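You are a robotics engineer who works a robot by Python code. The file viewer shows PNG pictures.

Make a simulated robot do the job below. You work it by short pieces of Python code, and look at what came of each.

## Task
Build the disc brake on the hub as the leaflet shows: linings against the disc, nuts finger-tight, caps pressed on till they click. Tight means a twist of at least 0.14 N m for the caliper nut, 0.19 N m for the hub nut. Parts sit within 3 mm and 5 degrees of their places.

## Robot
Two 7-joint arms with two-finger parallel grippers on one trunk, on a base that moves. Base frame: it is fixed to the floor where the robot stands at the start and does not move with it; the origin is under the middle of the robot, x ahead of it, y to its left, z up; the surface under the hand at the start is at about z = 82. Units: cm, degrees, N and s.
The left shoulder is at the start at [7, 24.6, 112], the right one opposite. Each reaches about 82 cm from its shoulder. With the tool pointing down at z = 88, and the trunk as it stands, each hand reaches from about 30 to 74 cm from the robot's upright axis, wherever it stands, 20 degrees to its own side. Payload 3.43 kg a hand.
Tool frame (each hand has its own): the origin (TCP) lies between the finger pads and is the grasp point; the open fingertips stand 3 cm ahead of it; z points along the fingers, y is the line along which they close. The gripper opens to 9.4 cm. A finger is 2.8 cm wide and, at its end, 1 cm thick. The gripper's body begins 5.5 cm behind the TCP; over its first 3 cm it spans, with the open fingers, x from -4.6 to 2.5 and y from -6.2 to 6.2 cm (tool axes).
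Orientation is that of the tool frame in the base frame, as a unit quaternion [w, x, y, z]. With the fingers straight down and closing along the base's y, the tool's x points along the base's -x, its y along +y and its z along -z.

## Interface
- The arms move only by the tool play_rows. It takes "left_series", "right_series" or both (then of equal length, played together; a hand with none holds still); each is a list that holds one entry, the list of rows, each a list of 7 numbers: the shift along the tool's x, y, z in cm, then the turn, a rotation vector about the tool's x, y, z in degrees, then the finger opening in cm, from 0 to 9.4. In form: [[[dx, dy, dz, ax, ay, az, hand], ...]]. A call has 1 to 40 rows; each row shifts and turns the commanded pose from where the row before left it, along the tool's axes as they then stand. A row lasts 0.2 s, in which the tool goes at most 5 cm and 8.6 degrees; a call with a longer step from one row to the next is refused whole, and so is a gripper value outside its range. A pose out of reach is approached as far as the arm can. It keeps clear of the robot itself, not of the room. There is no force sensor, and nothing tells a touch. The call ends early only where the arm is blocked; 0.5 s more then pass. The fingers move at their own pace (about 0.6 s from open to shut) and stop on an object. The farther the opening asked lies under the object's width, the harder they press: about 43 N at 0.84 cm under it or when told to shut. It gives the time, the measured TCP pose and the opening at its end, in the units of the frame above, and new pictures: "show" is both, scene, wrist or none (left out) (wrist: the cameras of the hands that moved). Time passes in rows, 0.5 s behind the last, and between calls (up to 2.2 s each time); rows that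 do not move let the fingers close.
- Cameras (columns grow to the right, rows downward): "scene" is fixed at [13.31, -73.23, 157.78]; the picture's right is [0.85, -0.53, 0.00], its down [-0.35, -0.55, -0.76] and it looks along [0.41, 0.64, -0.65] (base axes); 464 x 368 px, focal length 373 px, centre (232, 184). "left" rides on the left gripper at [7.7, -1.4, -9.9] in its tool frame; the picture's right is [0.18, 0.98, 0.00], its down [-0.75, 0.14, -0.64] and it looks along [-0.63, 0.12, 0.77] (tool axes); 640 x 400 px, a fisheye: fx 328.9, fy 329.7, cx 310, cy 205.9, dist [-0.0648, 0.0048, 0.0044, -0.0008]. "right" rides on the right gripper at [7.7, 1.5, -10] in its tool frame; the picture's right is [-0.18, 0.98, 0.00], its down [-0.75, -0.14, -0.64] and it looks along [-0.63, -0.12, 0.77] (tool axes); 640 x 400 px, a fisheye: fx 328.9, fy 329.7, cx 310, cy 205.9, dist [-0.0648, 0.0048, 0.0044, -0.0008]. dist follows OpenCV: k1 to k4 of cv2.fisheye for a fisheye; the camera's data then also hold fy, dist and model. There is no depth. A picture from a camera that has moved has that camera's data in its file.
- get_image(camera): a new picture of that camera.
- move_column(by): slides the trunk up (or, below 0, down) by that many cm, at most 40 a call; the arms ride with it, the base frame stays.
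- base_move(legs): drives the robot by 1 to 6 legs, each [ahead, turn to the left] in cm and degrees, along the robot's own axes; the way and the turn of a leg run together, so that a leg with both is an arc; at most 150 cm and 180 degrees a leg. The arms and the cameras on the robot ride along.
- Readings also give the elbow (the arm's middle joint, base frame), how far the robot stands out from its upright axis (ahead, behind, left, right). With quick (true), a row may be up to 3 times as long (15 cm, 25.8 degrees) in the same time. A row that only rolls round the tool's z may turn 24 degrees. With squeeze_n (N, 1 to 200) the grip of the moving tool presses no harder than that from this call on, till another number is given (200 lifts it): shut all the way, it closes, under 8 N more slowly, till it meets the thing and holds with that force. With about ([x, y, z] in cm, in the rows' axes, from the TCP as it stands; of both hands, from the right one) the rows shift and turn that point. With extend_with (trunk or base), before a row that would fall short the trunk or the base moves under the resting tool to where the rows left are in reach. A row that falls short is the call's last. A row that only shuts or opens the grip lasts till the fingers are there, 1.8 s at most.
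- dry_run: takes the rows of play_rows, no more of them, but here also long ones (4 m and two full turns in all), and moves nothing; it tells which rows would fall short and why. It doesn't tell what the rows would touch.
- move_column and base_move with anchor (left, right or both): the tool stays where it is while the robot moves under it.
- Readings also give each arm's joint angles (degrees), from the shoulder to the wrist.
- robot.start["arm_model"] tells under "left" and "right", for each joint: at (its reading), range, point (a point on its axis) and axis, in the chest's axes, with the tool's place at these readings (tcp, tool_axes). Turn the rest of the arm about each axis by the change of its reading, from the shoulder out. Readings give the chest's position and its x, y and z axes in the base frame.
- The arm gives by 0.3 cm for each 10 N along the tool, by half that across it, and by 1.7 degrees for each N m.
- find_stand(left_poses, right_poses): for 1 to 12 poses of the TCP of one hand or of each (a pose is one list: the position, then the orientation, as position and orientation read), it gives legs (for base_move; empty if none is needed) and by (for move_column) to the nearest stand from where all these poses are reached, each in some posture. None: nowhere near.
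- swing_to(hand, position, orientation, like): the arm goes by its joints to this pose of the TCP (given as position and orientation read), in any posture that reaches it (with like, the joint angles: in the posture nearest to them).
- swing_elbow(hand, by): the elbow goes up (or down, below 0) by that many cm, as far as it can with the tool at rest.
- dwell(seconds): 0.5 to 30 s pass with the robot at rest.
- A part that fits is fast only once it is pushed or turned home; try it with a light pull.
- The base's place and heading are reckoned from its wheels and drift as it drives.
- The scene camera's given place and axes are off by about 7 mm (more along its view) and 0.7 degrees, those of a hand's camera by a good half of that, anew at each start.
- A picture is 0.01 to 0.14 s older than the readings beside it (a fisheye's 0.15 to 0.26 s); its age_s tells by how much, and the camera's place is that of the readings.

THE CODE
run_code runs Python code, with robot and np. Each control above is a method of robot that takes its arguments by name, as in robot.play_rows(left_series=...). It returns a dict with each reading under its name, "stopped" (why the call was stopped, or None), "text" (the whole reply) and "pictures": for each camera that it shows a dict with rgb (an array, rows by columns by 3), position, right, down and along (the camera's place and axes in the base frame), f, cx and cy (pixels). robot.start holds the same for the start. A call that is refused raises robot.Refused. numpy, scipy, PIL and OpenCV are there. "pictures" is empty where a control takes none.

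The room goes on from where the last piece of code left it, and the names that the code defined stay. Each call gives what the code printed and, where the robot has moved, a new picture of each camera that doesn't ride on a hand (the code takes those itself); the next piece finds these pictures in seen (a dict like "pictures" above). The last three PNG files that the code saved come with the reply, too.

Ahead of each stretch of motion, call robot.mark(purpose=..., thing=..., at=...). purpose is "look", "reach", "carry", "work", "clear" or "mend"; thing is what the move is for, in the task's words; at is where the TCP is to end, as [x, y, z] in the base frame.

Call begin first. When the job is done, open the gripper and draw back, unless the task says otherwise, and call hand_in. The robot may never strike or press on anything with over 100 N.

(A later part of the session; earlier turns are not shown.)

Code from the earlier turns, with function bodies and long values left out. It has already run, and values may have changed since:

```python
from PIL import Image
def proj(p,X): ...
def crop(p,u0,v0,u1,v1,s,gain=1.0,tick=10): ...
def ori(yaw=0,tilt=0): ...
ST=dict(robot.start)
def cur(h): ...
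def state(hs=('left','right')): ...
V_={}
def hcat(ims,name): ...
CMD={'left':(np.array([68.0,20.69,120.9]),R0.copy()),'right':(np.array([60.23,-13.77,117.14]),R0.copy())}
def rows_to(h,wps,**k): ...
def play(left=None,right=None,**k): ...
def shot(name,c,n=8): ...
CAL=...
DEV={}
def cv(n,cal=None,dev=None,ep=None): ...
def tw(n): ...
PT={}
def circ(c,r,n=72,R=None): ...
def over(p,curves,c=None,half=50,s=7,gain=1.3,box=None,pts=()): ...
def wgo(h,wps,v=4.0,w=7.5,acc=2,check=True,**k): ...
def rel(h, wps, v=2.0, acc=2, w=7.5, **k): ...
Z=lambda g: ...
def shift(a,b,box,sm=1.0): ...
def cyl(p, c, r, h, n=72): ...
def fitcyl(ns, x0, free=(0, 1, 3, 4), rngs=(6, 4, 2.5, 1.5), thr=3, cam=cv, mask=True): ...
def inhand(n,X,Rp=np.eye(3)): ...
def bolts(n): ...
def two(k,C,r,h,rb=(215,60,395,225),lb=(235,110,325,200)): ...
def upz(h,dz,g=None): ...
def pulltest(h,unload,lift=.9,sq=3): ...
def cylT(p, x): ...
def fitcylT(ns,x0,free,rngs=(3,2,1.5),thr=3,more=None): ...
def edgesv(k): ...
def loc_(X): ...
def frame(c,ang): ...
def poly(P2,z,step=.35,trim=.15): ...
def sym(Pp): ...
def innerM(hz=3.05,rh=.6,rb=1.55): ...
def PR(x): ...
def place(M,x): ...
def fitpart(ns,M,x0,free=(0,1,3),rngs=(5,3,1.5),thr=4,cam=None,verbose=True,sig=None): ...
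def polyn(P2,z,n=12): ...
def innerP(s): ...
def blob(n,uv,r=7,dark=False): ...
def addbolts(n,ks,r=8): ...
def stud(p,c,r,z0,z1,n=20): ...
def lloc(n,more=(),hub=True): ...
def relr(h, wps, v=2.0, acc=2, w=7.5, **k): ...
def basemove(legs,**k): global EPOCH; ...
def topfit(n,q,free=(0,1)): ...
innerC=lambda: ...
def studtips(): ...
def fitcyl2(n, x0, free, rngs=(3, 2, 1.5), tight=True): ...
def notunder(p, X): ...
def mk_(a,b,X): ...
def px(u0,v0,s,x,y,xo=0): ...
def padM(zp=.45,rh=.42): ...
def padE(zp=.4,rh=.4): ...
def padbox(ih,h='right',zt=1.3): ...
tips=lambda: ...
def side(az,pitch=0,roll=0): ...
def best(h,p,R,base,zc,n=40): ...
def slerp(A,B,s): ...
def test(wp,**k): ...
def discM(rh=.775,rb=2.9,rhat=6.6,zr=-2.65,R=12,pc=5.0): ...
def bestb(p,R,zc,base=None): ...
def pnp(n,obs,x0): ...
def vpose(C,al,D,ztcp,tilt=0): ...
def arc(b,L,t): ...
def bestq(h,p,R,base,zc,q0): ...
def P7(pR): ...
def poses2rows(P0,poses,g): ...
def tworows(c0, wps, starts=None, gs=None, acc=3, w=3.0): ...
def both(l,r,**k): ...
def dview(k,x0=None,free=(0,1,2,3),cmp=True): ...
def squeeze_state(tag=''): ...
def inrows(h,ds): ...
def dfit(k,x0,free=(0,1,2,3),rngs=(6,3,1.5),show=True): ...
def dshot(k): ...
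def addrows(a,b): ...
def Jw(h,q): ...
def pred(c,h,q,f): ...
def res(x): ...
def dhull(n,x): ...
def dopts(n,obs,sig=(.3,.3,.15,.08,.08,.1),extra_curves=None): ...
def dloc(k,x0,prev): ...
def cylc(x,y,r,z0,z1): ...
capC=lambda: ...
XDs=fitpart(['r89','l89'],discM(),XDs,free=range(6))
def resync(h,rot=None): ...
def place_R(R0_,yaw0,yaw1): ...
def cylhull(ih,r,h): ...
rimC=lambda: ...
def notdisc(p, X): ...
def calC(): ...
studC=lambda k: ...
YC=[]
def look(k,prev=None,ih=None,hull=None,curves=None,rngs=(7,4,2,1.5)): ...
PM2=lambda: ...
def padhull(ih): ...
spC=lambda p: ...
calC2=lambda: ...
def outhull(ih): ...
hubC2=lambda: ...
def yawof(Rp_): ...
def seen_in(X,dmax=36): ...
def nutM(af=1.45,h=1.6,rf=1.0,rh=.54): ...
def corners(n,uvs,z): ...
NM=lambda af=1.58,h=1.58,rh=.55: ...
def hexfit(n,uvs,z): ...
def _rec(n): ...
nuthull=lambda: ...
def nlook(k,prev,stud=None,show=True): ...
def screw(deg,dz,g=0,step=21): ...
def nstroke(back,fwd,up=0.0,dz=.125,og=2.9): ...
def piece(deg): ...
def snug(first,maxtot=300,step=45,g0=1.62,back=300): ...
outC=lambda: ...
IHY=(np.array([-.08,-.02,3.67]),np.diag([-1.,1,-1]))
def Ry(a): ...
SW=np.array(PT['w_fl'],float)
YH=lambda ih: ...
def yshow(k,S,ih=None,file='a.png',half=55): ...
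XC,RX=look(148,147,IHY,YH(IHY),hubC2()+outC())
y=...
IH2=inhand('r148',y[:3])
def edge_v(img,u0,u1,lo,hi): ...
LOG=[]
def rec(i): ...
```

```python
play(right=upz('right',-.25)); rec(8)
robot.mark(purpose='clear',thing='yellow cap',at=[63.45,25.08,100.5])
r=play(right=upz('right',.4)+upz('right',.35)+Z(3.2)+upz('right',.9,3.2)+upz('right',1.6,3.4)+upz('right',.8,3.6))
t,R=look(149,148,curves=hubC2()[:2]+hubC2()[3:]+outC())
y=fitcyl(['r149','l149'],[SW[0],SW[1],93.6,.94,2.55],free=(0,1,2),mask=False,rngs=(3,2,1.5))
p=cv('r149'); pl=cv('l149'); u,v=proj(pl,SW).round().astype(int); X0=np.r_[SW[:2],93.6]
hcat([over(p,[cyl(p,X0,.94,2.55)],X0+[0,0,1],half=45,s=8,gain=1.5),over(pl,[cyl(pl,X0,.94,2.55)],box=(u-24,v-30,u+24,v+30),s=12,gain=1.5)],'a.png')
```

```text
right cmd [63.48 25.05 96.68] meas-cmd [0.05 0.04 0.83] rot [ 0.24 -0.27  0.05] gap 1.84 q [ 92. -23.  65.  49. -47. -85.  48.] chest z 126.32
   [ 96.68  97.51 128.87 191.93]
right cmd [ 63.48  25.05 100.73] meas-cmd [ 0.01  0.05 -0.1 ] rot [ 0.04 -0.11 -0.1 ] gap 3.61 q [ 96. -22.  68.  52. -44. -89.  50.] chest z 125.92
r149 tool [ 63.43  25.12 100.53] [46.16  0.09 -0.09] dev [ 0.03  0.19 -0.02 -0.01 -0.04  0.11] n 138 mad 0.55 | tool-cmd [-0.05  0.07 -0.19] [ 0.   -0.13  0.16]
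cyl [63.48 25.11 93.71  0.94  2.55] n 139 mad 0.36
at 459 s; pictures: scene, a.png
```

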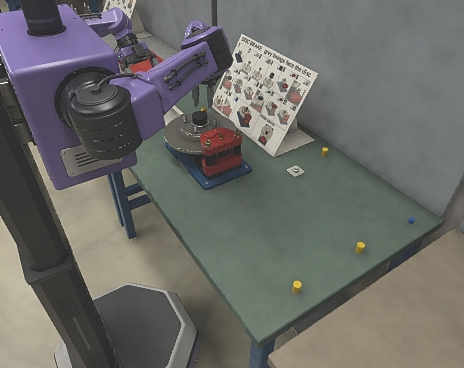

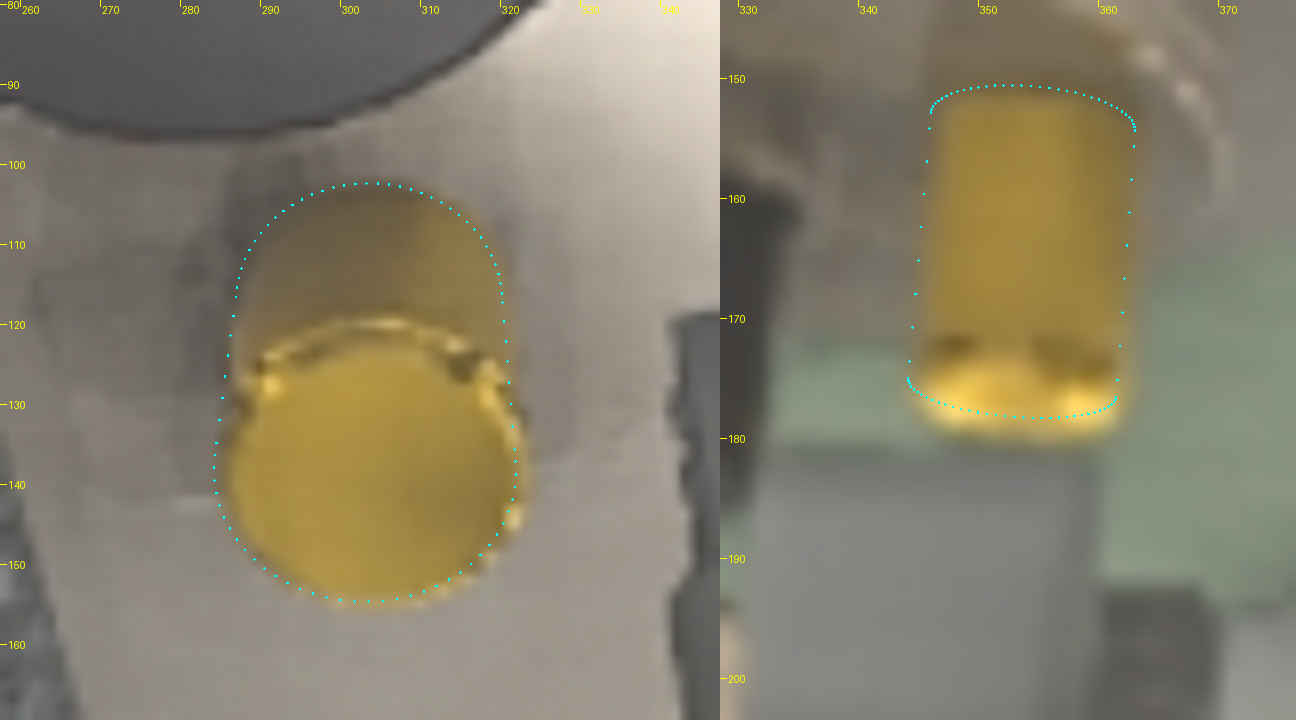

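```python
def yhover(k,c,yaw,via):
    robot.mark(purpose='reach',thing='yellow cap',at=[c[0],c[1],85.7])
    Rp_=ori(yaw,0)
    r=wgo('right',via+[((c[0]-.3,c[1]+4,95),Rp_,4.2),((c[0],c[1],89.5),Rp_,4.2,2.5)])
    if r is None: return
    n='r%s'%k; shot(n,'right'); DEV[n]=np.zeros(6)
    x=fitcyl([n],c,free=(0,1),rngs=(10,6,4,2.5,1.5)); p=cv(n); print(tw(n)[0])
    hcat([over(p,[cyl(p,x[:3],x[3],x[4])],x[:3]+[0,0,1],half=45,s=6)],'a.png'); return x
xy=yhover(150,np.r_[YC[2][:4],2.55],-10,[((63.5,22.5,103.5),ori(44,0),3.8),((67,0,103),ori(22,0),4.2)])
```

```text
right cmd [ 74.28 -37.76  89.6 ] meas-cmd [ 0.02  0.01 -0.2 ] rot [-0.23  0.02  0.02] gap 4.06 q [ 90.  49.  53.  60. -51. -70.  35.] chest z 126.08
cyl [ 74.36 -38.02  81.93   0.94   2.55] n 71 mad 0.36
[ 74.29 -37.99  89.41]
at 463 s; pictures: scene, a.png
```

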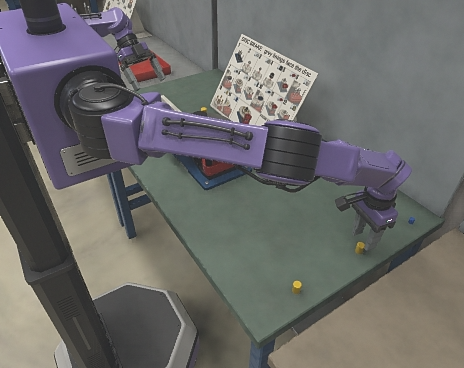

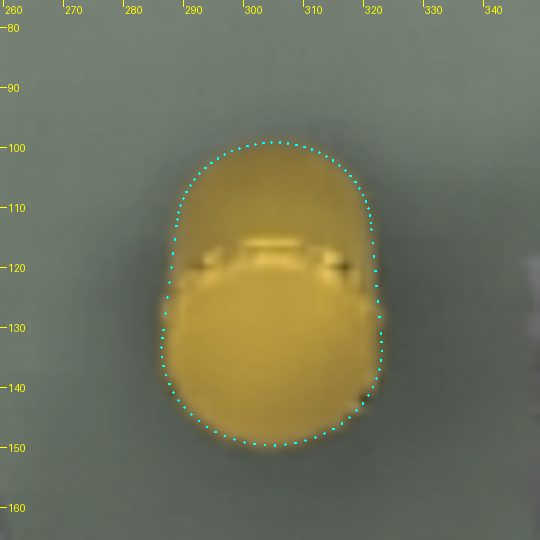

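```python
def ygrip(k,kh,x,zg=85.72):
    t=tw('r%s'%kh)[0]; d=np.array([x[0]+.03,x[1],zg])-t; p,R=CMD['right']
    r=play(right=rows_to('right',[(p+d,R,3.0,1.8)],acc=2)+Z(0),squeeze_n=200)
    n='r%s'%k; shot(n,'right'); DEV[n]=np.zeros(6)
    y=fitcyl([n],[x[0],x[1],81.93,.94,2.55],free=(0,1),mask=False); y2=fitcyl([n],y,free=(0,1,2),mask=False)
    a,b=inhand(n,y[:3]),inhand(n,y2[:3]); print('in hand',a[0],b[0]); p=cv(n)
    hcat([over(p,[cyl(p,y[:3],y[3],y[4])],y[:3]+[0,0,1],half=45,s=6)],'b.png')
    return ((2*a[0]+b[0])/3,a[1])
def ycarry(k,kg,ih,stud,Rt,via):
    TT=stud+[0,0,.8]-Rt@ih[0]
    robot.mark(purpose='carry',thing='yellow cap',at=[TT[0],TT[1],TT[2]-3.05])
    t=tw('r%s'%kg)[0]
    r=wgo('right',[(t+[0,0,3],None,0,2.5)]+via+[(TT+[0,-2.5,3.4],Rt,0),(TT,Rt,0,1.5)])
    if r is None: return
    XC,RX=look(k,None,ih,YH(ih),CURV())
    print('stud',stud,'corr',stud-XC); yshow(k,stud,ih); return XC
IHY=ygrip(151,150,xy)
CURV=lambda:capC()[:1]+[circ(PT[k],.48,20) for k in FREE]+place([circ([0,0,0],6.6,72)],XDs)+rimC()+outC()
FREE=['w_nr','w_nl']
if 1.78<ST['right_finger_gap']<1.9:
    SW=np.array(PT['w_fr'],float)
    XC=ycarry(152,151,IHY,SW,ori(-44,0),[((68,-12,103.5),ori(-28,0),0)])
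```

```text
right cmd [ 74.38 -37.79  85.91] meas-cmd [ 0.1   0.11 -0.31] rot [-0.33  0.14  0.02] gap 1.8 q [ 85.  45.  54.  53. -49. -66.  31.] chest z 126.08
cyl [ 74.19 -37.94  81.93   0.94   2.55] n 60 mad 0.4
cyl [ 74.14 -37.92  82.03   0.94   2.55] n 62 mad 0.29
in hand [ 0.19 -0.02  3.7 ] [ 0.25 -0.    3.6 ]
right cmd [ 63.91  18.04 100.43] meas-cmd [ 0.03  0.09 -0.26] rot [ 0.04  0.11 -0.05] gap 1.8 q [108. -12.  56.  71. -37. -74. 134.] chest z 126.28
r152 tool [ 63.85  18.   100.36] [-43.82  -0.1    0.06] dev [ 0.07  0.08  0.19  0.02 -0.05  0.1 ] n 134 mad 0.49 | tool-cmd [-0.06 -0.04 -0.07] [0.11 0.03 0.18]
part [63.68 18.14 96.7 ] axis [-0.   -0.01  1.  ]
stud [63.65 18.03 95.87] corr [-0.03 -0.11 -0.83]
at 470 s; pictures: scene, b.png, a.png
```

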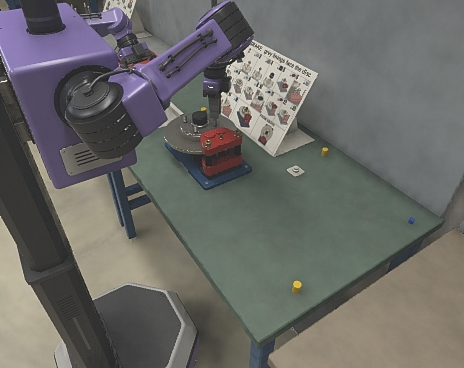

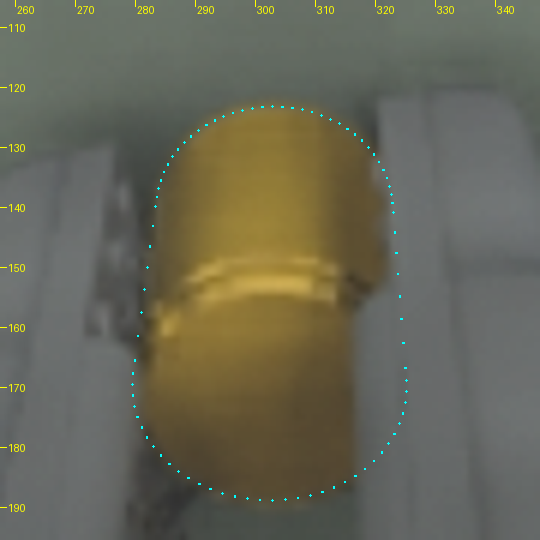

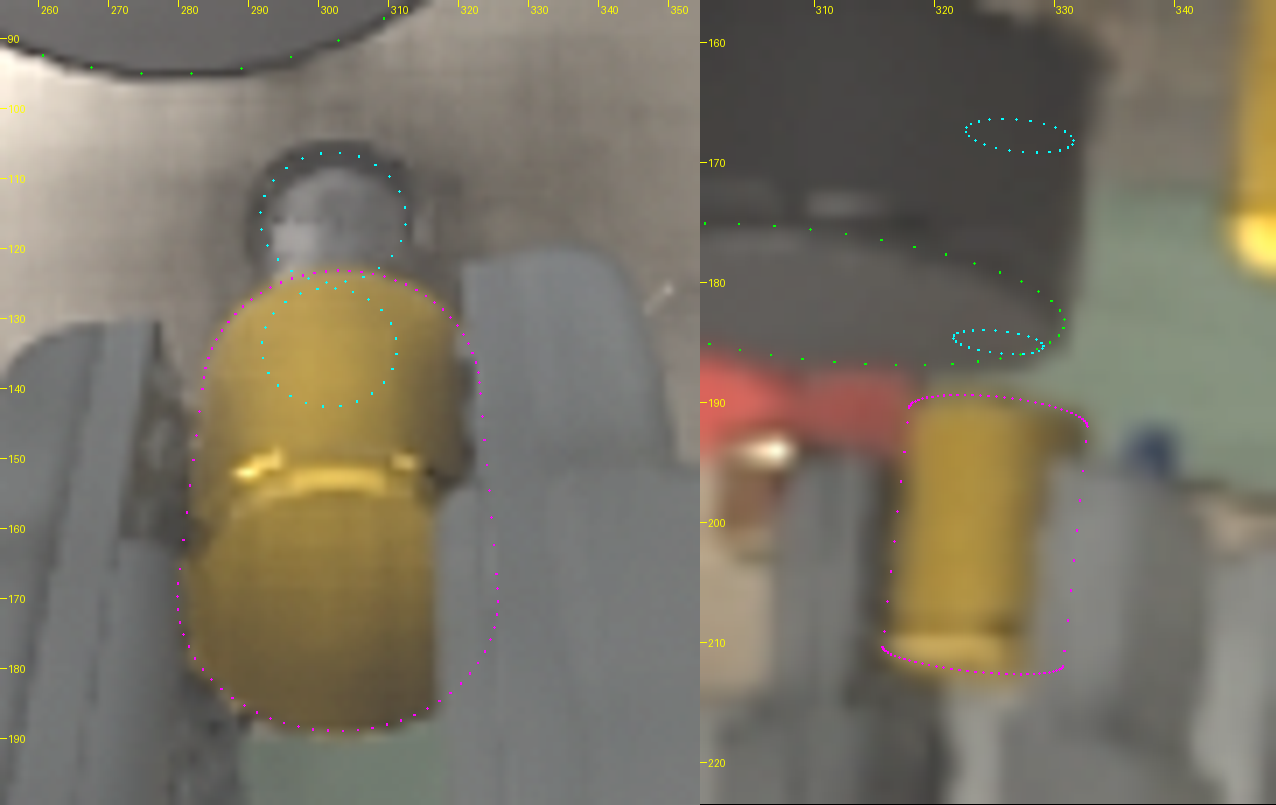

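```python
def yinsert(k,kp,ih,stud,XC,fix=(0,0)):
    c=(stud-XC)[:2]+fix; lag0=cur('right')[0][2]-CMD['right'][0][2]; dz=XC[2]-94.3
    r=rel('right',[((c[0],c[1],-.45),0,.8),((c[0],c[1],-dz),0,.8)])
    lag=cur('right')[0][2]-CMD['right'][0][2]
    if lag-lag0>.3 or r['stopped']: print('NOT FREE',lag0,lag); return False
    robot.mark(purpose='work',thing='yellow cap',at=[float(a) for a in CMD['right'][0]-[0,0,.7]])
    r=rel('right',[((0,0,-1.65),0,.4)])
    print('load cm',cur('right')[0][2]-CMD['right'][0][2]-lag)
    X,RX=look(k,kp,ih,YH(ih),CURV()); yshow(k,stud,ih); return True
ok=yinsert(153,152,IHY,SW,XC)
```

```text
right cmd [63.88 17.93 98.04] meas-cmd [ 0.14  0.   -0.24] rot [-0.06  0.15 -0.05] gap 1.8 q [105. -12.  54.  70. -39. -71. 133.] chest z 126.28
right cmd [63.88 17.93 96.39] meas-cmd [ 0.05 -0.04  0.86] rot [-0.04 -0.11 -0.16] gap 1.8 q [104. -13.  53.  69. -39. -71. 132.] chest z 126.24
load cm 1.1000000000000085
r153 tool [63.91 17.83 97.22] [-43.94   0.04   0.13] dev [ 0.12  0.22 -0.04  0.04 -0.04  0.08] n 124 mad 0.4 | tool-cmd [ 0.04 -0.1   0.83] [ 0.07 -0.11  0.06]
part [63.76 17.97 93.55] axis [-0.01 -0.    1.  ]
at 473 s; pictures: scene, a.png
```

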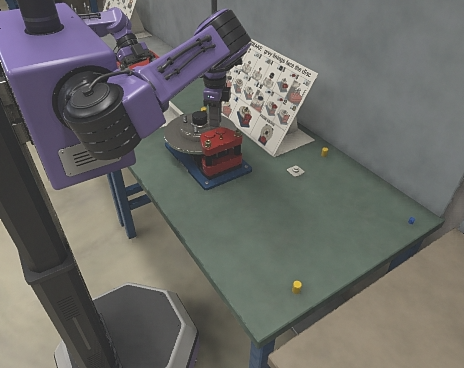

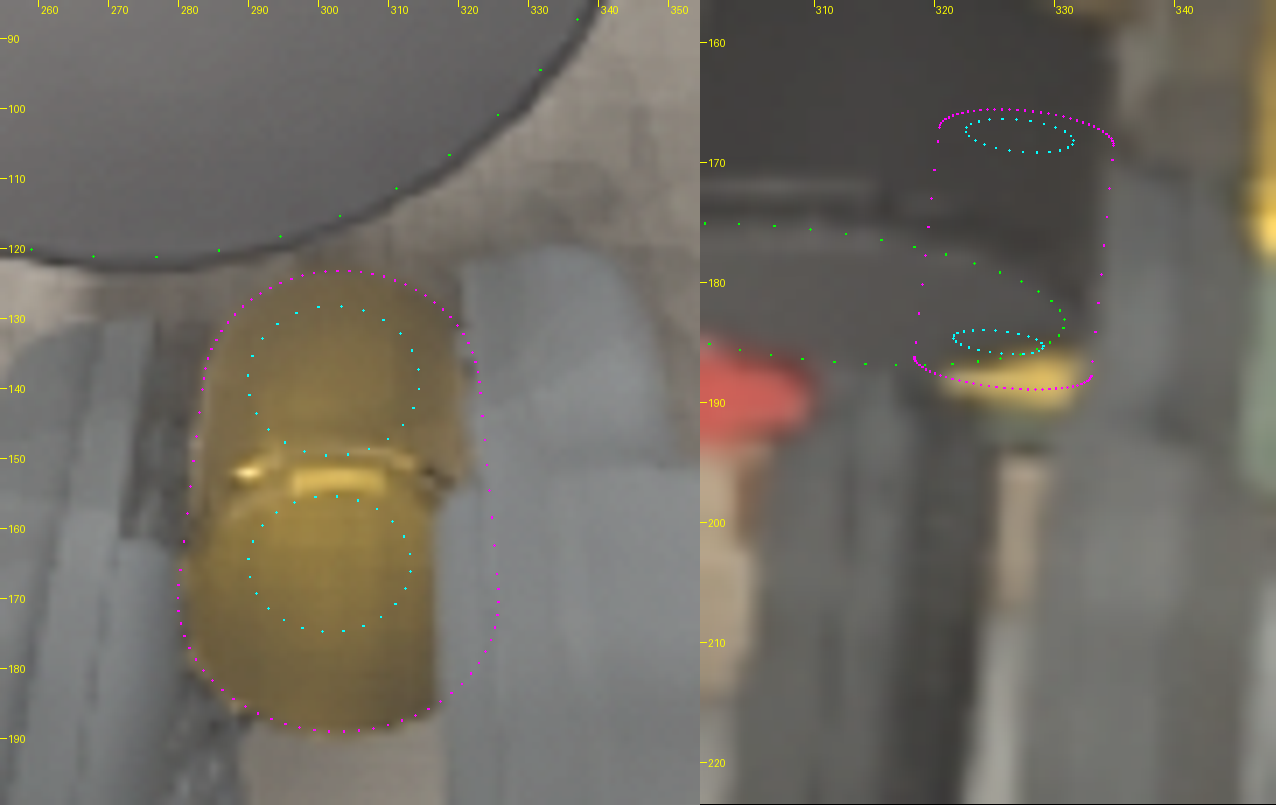

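```python
def yclear(k,kp,stud,un=.8,r_=.94,h_=2.55,zb=93.6,og=3.2):
    robot.mark(purpose='clear',thing='yellow cap' if r_>.8 else 'blue cap',at=[float(a) for a in CMD['right'][0]+[0,0,un+3.3]])
    r=play(right=upz('right',un/2)+upz('right',un/2)+Z(og)+upz('right',.9,og)+upz('right',1.6,og+.2)+upz('right',.8,og+.4))
    t,R=look(k,kp,curves=CURV()); n='r%s'%k; m='l%s'%k
    y=fitcyl([n,m],[stud[0],stud[1],zb,r_,h_],free=(0,1,2),mask=False,rngs=(3,2,1.5))
    p=cv(n); pl=cv(m); u,v=proj(pl,stud).round().astype(int); X0=np.r_[stud[:2],zb]
    hcat([over(p,[cyl(p,X0,r_,h_)],X0+[0,0,1],half=45,s=8,gain=1.5),over(pl,[cyl(pl,X0,r_,h_)],box=(u-24,v-30,u+24,v+30),s=12,gain=1.5)],'c.png')
yclear(154,153,SW)
xy=yhover(155,np.r_[YC[0][:4],2.55],-30,[((63.5,15.5,103.5),ori(-43,0),3.8),((60,-2,103),ori(-38,0),4.2)])
```

```text
right cmd [ 63.88  17.93 100.49] meas-cmd [ 0.18  0.06 -0.21] rot [0.  0.  0.1] gap 3.67 q [108. -12.  55.  71. -36. -74. 134.] chest z 126.17
r154 tool [ 63.98  17.98 100.11] [-43.75  -0.02   0.07] dev [ 0.06  0.2  -0.11  0.05 -0.03  0.04] n 135 mad 0.44 | tool-cmd [ 0.1   0.05 -0.38] [ 0.07 -0.03  0.25]
cyl [63.78 17.93 93.46  0.94  2.55] n 107 mad 0.49
right cmd [ 52.92 -38.41  89.6 ] meas-cmd [ 0.1   0.24 -0.19] rot [ 0.19 -0.17 -0.38] gap 4.17 q [146. 110.  14. 112. -86. -92.  75.] chest z 126.35
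cyl [ 52.9  -38.57  81.93   0.94   2.55] n 82 mad 0.34
[ 52.92 -38.53  89.46]
at 480 s; pictures: scene, c.png, a.png
```

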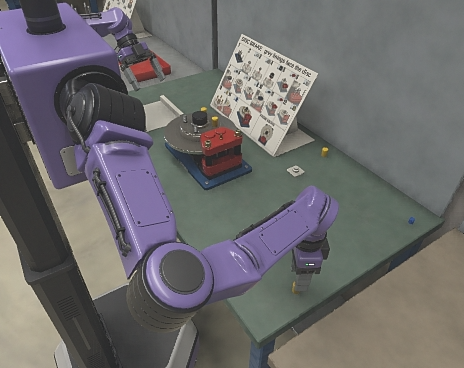

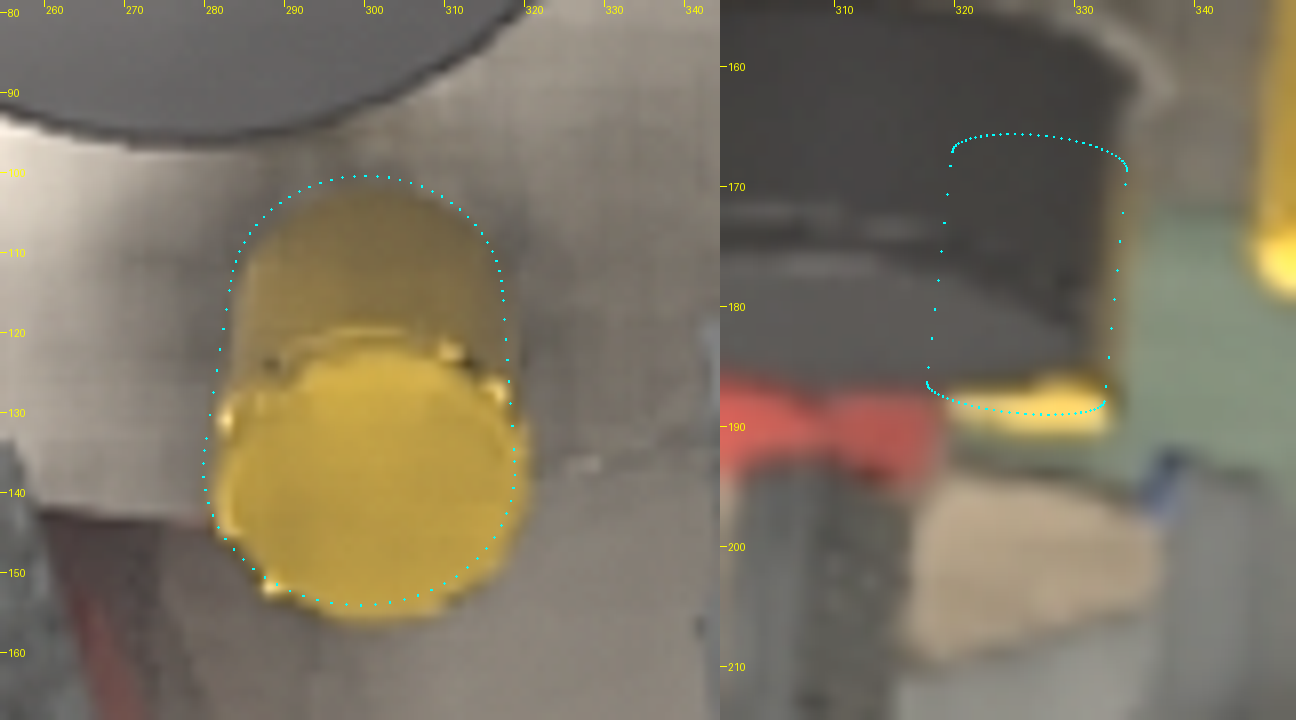

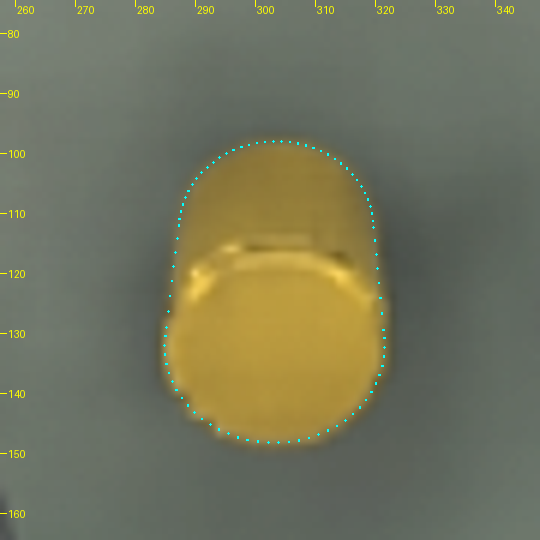

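```python
print(ST['right_elbow'])
IHY=ygrip(156,155,xy)
FREE=['w_nr']
if 1.76<ST['right_finger_gap']<1.9:
    SW=np.array(PT['w_nl'],float)
    XC=ycarry(157,156,IHY,SW,ori(-44,0),[((56,-12,103.5),ori(-38,0),0)])
```

```text
[21.09, -45.35, 117.2]
right cmd [ 52.92 -38.45  85.86] meas-cmd [ 0.08 -0.03  0.02] rot [ 0.03  0.11 -0.13] gap 1.8 q [153. 111.   3. 108. -91. -87.  72.] chest z 126.35
cyl [ 52.9  -38.69  81.93   0.94   2.55] n 56 mad 0.46
cyl [ 52.84 -38.62  82.1    0.94   2.55] n 60 mad 0.29
in hand [-0.03 -0.06  3.86] [ 0.06 -0.04  3.7 ]
right cmd [ 56.57  25.08 100.69] meas-cmd [ 0.11  0.1  -0.16] rot [-0.15 -0.06  0.21] gap 1.8 q [109. -22.  59.  70. -36. -74. 144.] chest z 126.35
r157 tool [ 56.58  25.17 100.44] [-43.67   0.04  -0.08] dev [ 0.01  0.23 -0.07  0.    0.01  0.04] n 87 mad 0.31 | tool-cmd [ 0.01  0.09 -0.25] [-0.09  0.03  0.33]
part [56.54 25.13 96.63] axis [-0.  0.  1.]
stud [56.43 24.89 95.98] corr [-0.11 -0.23 -0.65]
at 487 s; pictures: scene, b.png, a.png
```

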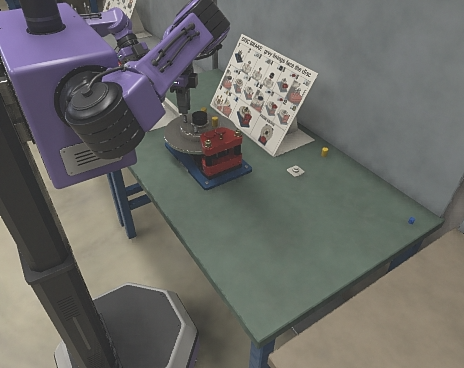

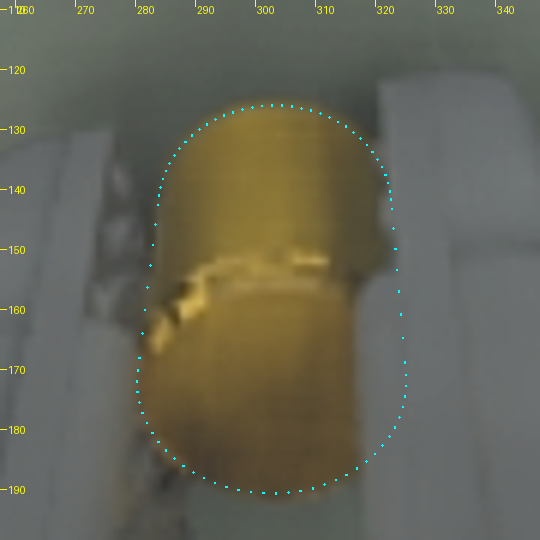

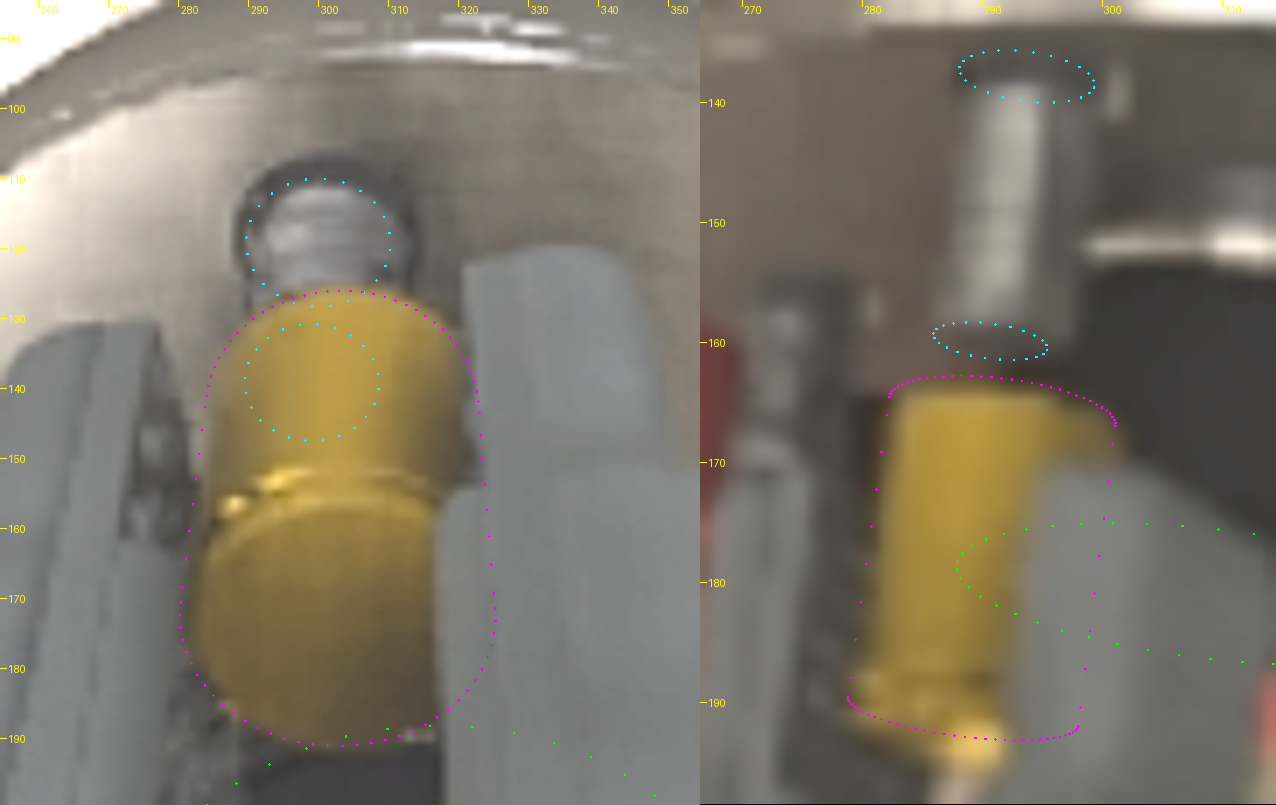

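```python
c=(SW-XC)[:2]+[.04,.03]
lag0=cur('right')[0][2]-CMD['right'][0][2]; dz=XC[2]-94.3
r=rel('right',[((c[0],c[1],-.2),0,.35),((c[0],c[1],-dz),0,.7)])
lag=cur('right')[0][2]-CMD['right'][0][2]
if lag-lag0<.3 and not r['stopped']:
    robot.mark(purpose='work',thing='yellow cap',at=[float(a) for a in CMD['right'][0]-[0,0,.7]])
    r=rel('right',[((0,0,-1.65),0,.4)])
    print('load cm',cur('right')[0][2]-CMD['right'][0][2]-lag)
XC2,RX=look(158,157,IHY,YH(IHY),CURV()); yshow(158,SW,IHY)
```

```text
right cmd [56.5  24.88 98.35] meas-cmd [ 0.09  0.1  -0.16] rot [-0.15 -0.06  0.21] gap 1.8 q [104. -22.  60.  70. -41. -74. 146.] chest z 126.35
right cmd [56.5  24.88 96.7 ] meas-cmd [0.07 0.   0.63] rot [ 0.11 -0.04  0.1 ] gap 1.8 q [104. -22.  58.  69. -42. -73. 145.] chest z 126.25
load cm 0.7900000000000063
r158 tool [56.47 24.95 97.32] [-43.81  -0.1    0.2 ] dev [ 0.09  0.36 -0.03  0.03 -0.02  0.01] n 85 mad 0.29 | tool-cmd [-0.03  0.07  0.62] [ 0.21 -0.07  0.19]
part [56.44 24.93 93.51] axis [-0. -0.  1.]
at 490 s; pictures: scene, a.png
```

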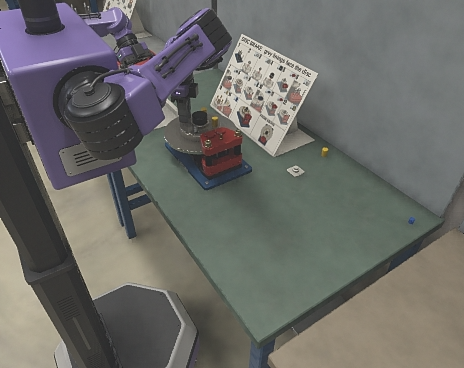

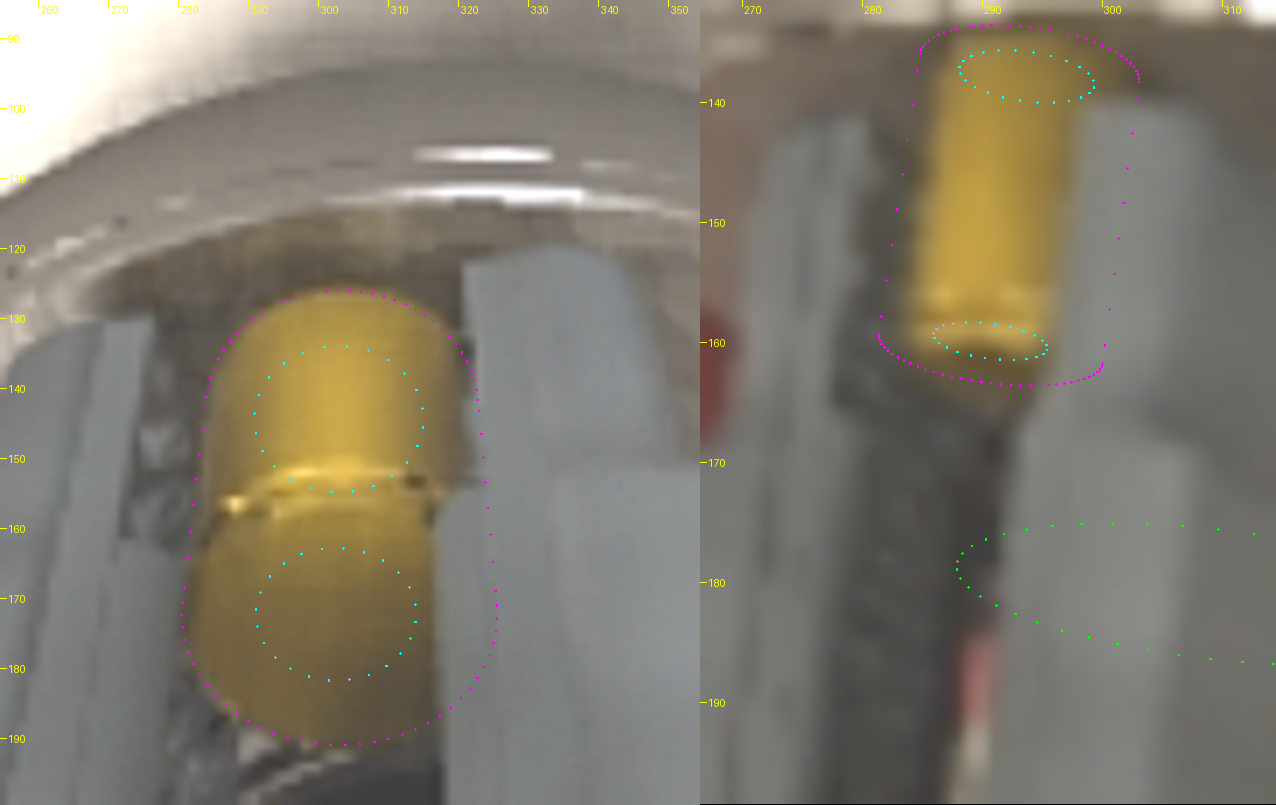

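```python
play(right=upz('right',-.3)); shot('ry9','right',4); print('shift',shift(V_['r158']['rgb'],V_['ry9']['rgb'],(260,85,350,115)))
yclear(159,158,SW,un=.8)
state()
print(ST['text'][:1500] if 'text' in ST else ST.keys())
```

```text
right cmd [56.5  24.88 96.4 ] meas-cmd [0.06 0.   0.93] rot [ 0.21 -0.09 -0.05] gap 1.8 q [104. -22.  58.  69. -42. -73. 145.] chest z 126.23
shift [ 0.27 -0.04]
right cmd [ 56.5   24.88 100.5 ] meas-cmd [ 0.09  0.05 -0.12] rot [ 0.17 -0.19  0.06] gap 3.58 q [108. -20.  61.  72. -40. -76. 146.] chest z 126.02
r159 tool [ 56.44  24.92 100.27] [-43.89  -0.02   0.29] dev [ 0.    0.29 -0.12  0.03 -0.03  0.01] n 94 mad 0.31 | tool-cmd [-0.06  0.04 -0.23] [ 0.22 -0.19  0.11]
cyl [56.42 25.03 93.75  0.94  2.55] n 126 mad 0.36
left [ 51.73  43.04 103.23] yaw,tilt,roll [-75.38  40.04   0.21] gap 9.38 q [123.2, 117.4, 50.9, 123.0, -43.9, -88.7, -43.9] elb [15.13, 57.88, 118.13]
right [ 56.59  24.93 100.38] yaw,tilt,roll [-43.94   0.02   0.26] gap 3.58 q [107.7, -20.5, 61.2, 71.8, -39.5, -75.5, 146.4] elb [49.2, -5.23, 132.66]
base [16.92, 6.89, -0.0] chest [16.78, 6.69, 126.02] t 492.6 stopped None
clock: 492.6
left_position: [51.73, 43.04, 103.23]
left_orientation: [0.272, 0.574, 0.744, -0.208]
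left_finger_gap: 9.38
left_joint angles: [123.2, 117.4, 50.9, 123.0, -43.9, -88.7, -43.9]
left_elbow: [15.13, 57.88, 118.13]
right_position: [56.59, 24.93, 100.38]
right_orientation: [0.001, 0.374, 0.927, 0.002]
right_finger_gap: 3.58
right_joint angles: [107.7, -20.5, 61.2, 71.8, -39.5, -75.5, 146.4]
right_elbow: [49.2, -5.23, 132.66]
right joints allow a turn about the tool's z of: [10.0, -340.0]
trunk travel left (down, up): [-84.3, -0.3]
robot x, y, heading: [16.92, 6.89, -0.0]
stands out: [45.0, 27.2, 58.0, 31.6]
chest position: [16.78, 6.69, 126.02]
chest axes: [[1.0, 0.0034, -0.0001], [-0.0034, 1.0, -0.0003], [0.0001, 0.0003, 1.0]]
at 493 s; pictures: scene, c.png
```

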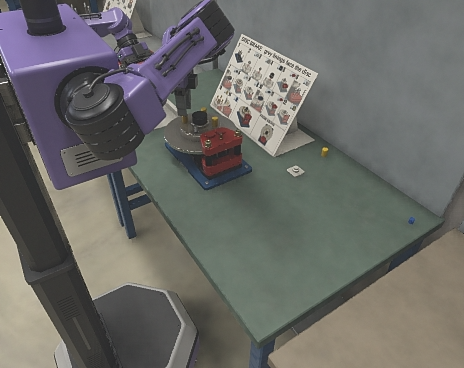

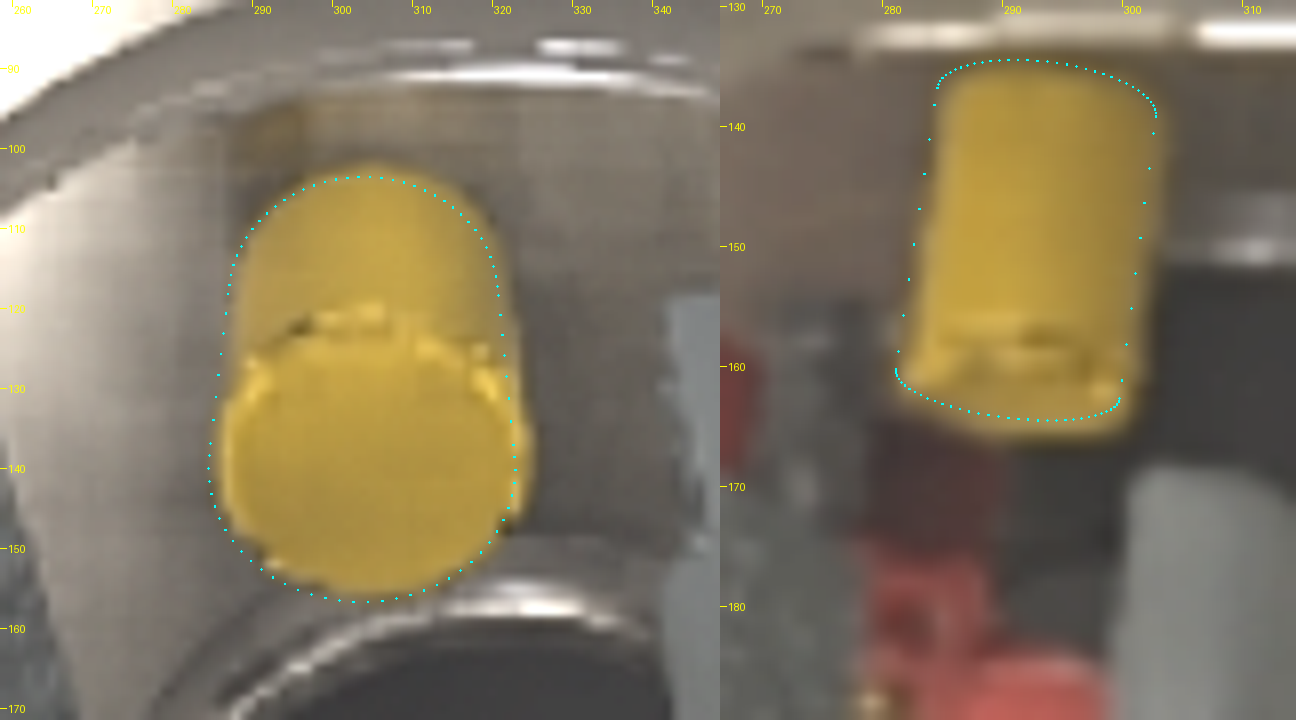

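```python
shot('s160','scene')
crop(V_['s160'],215,25,445,235,5,gain=1.2,tick=20).save('a.png')
Image.fromarray(V_['r150']['rgb']).resize((1280,800),Image.BICUBIC).save('b.png')
Image.fromarray(V_['r143']['rgb']).resize((1280,800),Image.BICUBIC).save('c.png')
print({k:PT[k] for k in PT})
print(CAL.keys(), CAL.get('leaf'))
```

```text
{'b_nr': array([53.03,  5.  , 83.57]), 'b_nl': array([52.38, 30.58, 83.6 ]), 'b_fr': array([67.87,  5.38, 83.58]), 'b_fl': array([67.21, 30.97, 83.59]), 'sp': array([60.09, 21.44, 95.79]), 'w_nr': array([56.6 , 17.85, 95.9 ]), 'w_nl': array([56.43, 24.89, 95.98]), 'w_fr': array([63.65, 18.03, 95.87]), 'w_fl': array([63.53, 25.1 , 95.91]), 'c_n': array([55.22,  7.29, 96.18]), 'c_f': array([65.62,  7.66, 96.07]), 'i_hR': array([ 63.03, -28.51,  85.07]), 'i_hL': array([ 61.85, -18.14,  85.07]), 'i_bR': array([ 58.27, -25.71,  85.04]), 'i_bL': array([ 57.86, -21.95,  85.  ]), 'i_pR': array([ 61.52, -25.06,  89.19]), 'i_pL': array([ 61.14, -21.87,  89.19]), 'k_top': array([54.24,  5.76, 84.7 ]), 'k_bot': array([54.18,  5.77, 83.22])}
dict_keys(['left', 'right', 'scene', 'zt', 'ep', 'fin', 'lp']) None
at 493 s; pictures: a.png, b.png, c.png
```

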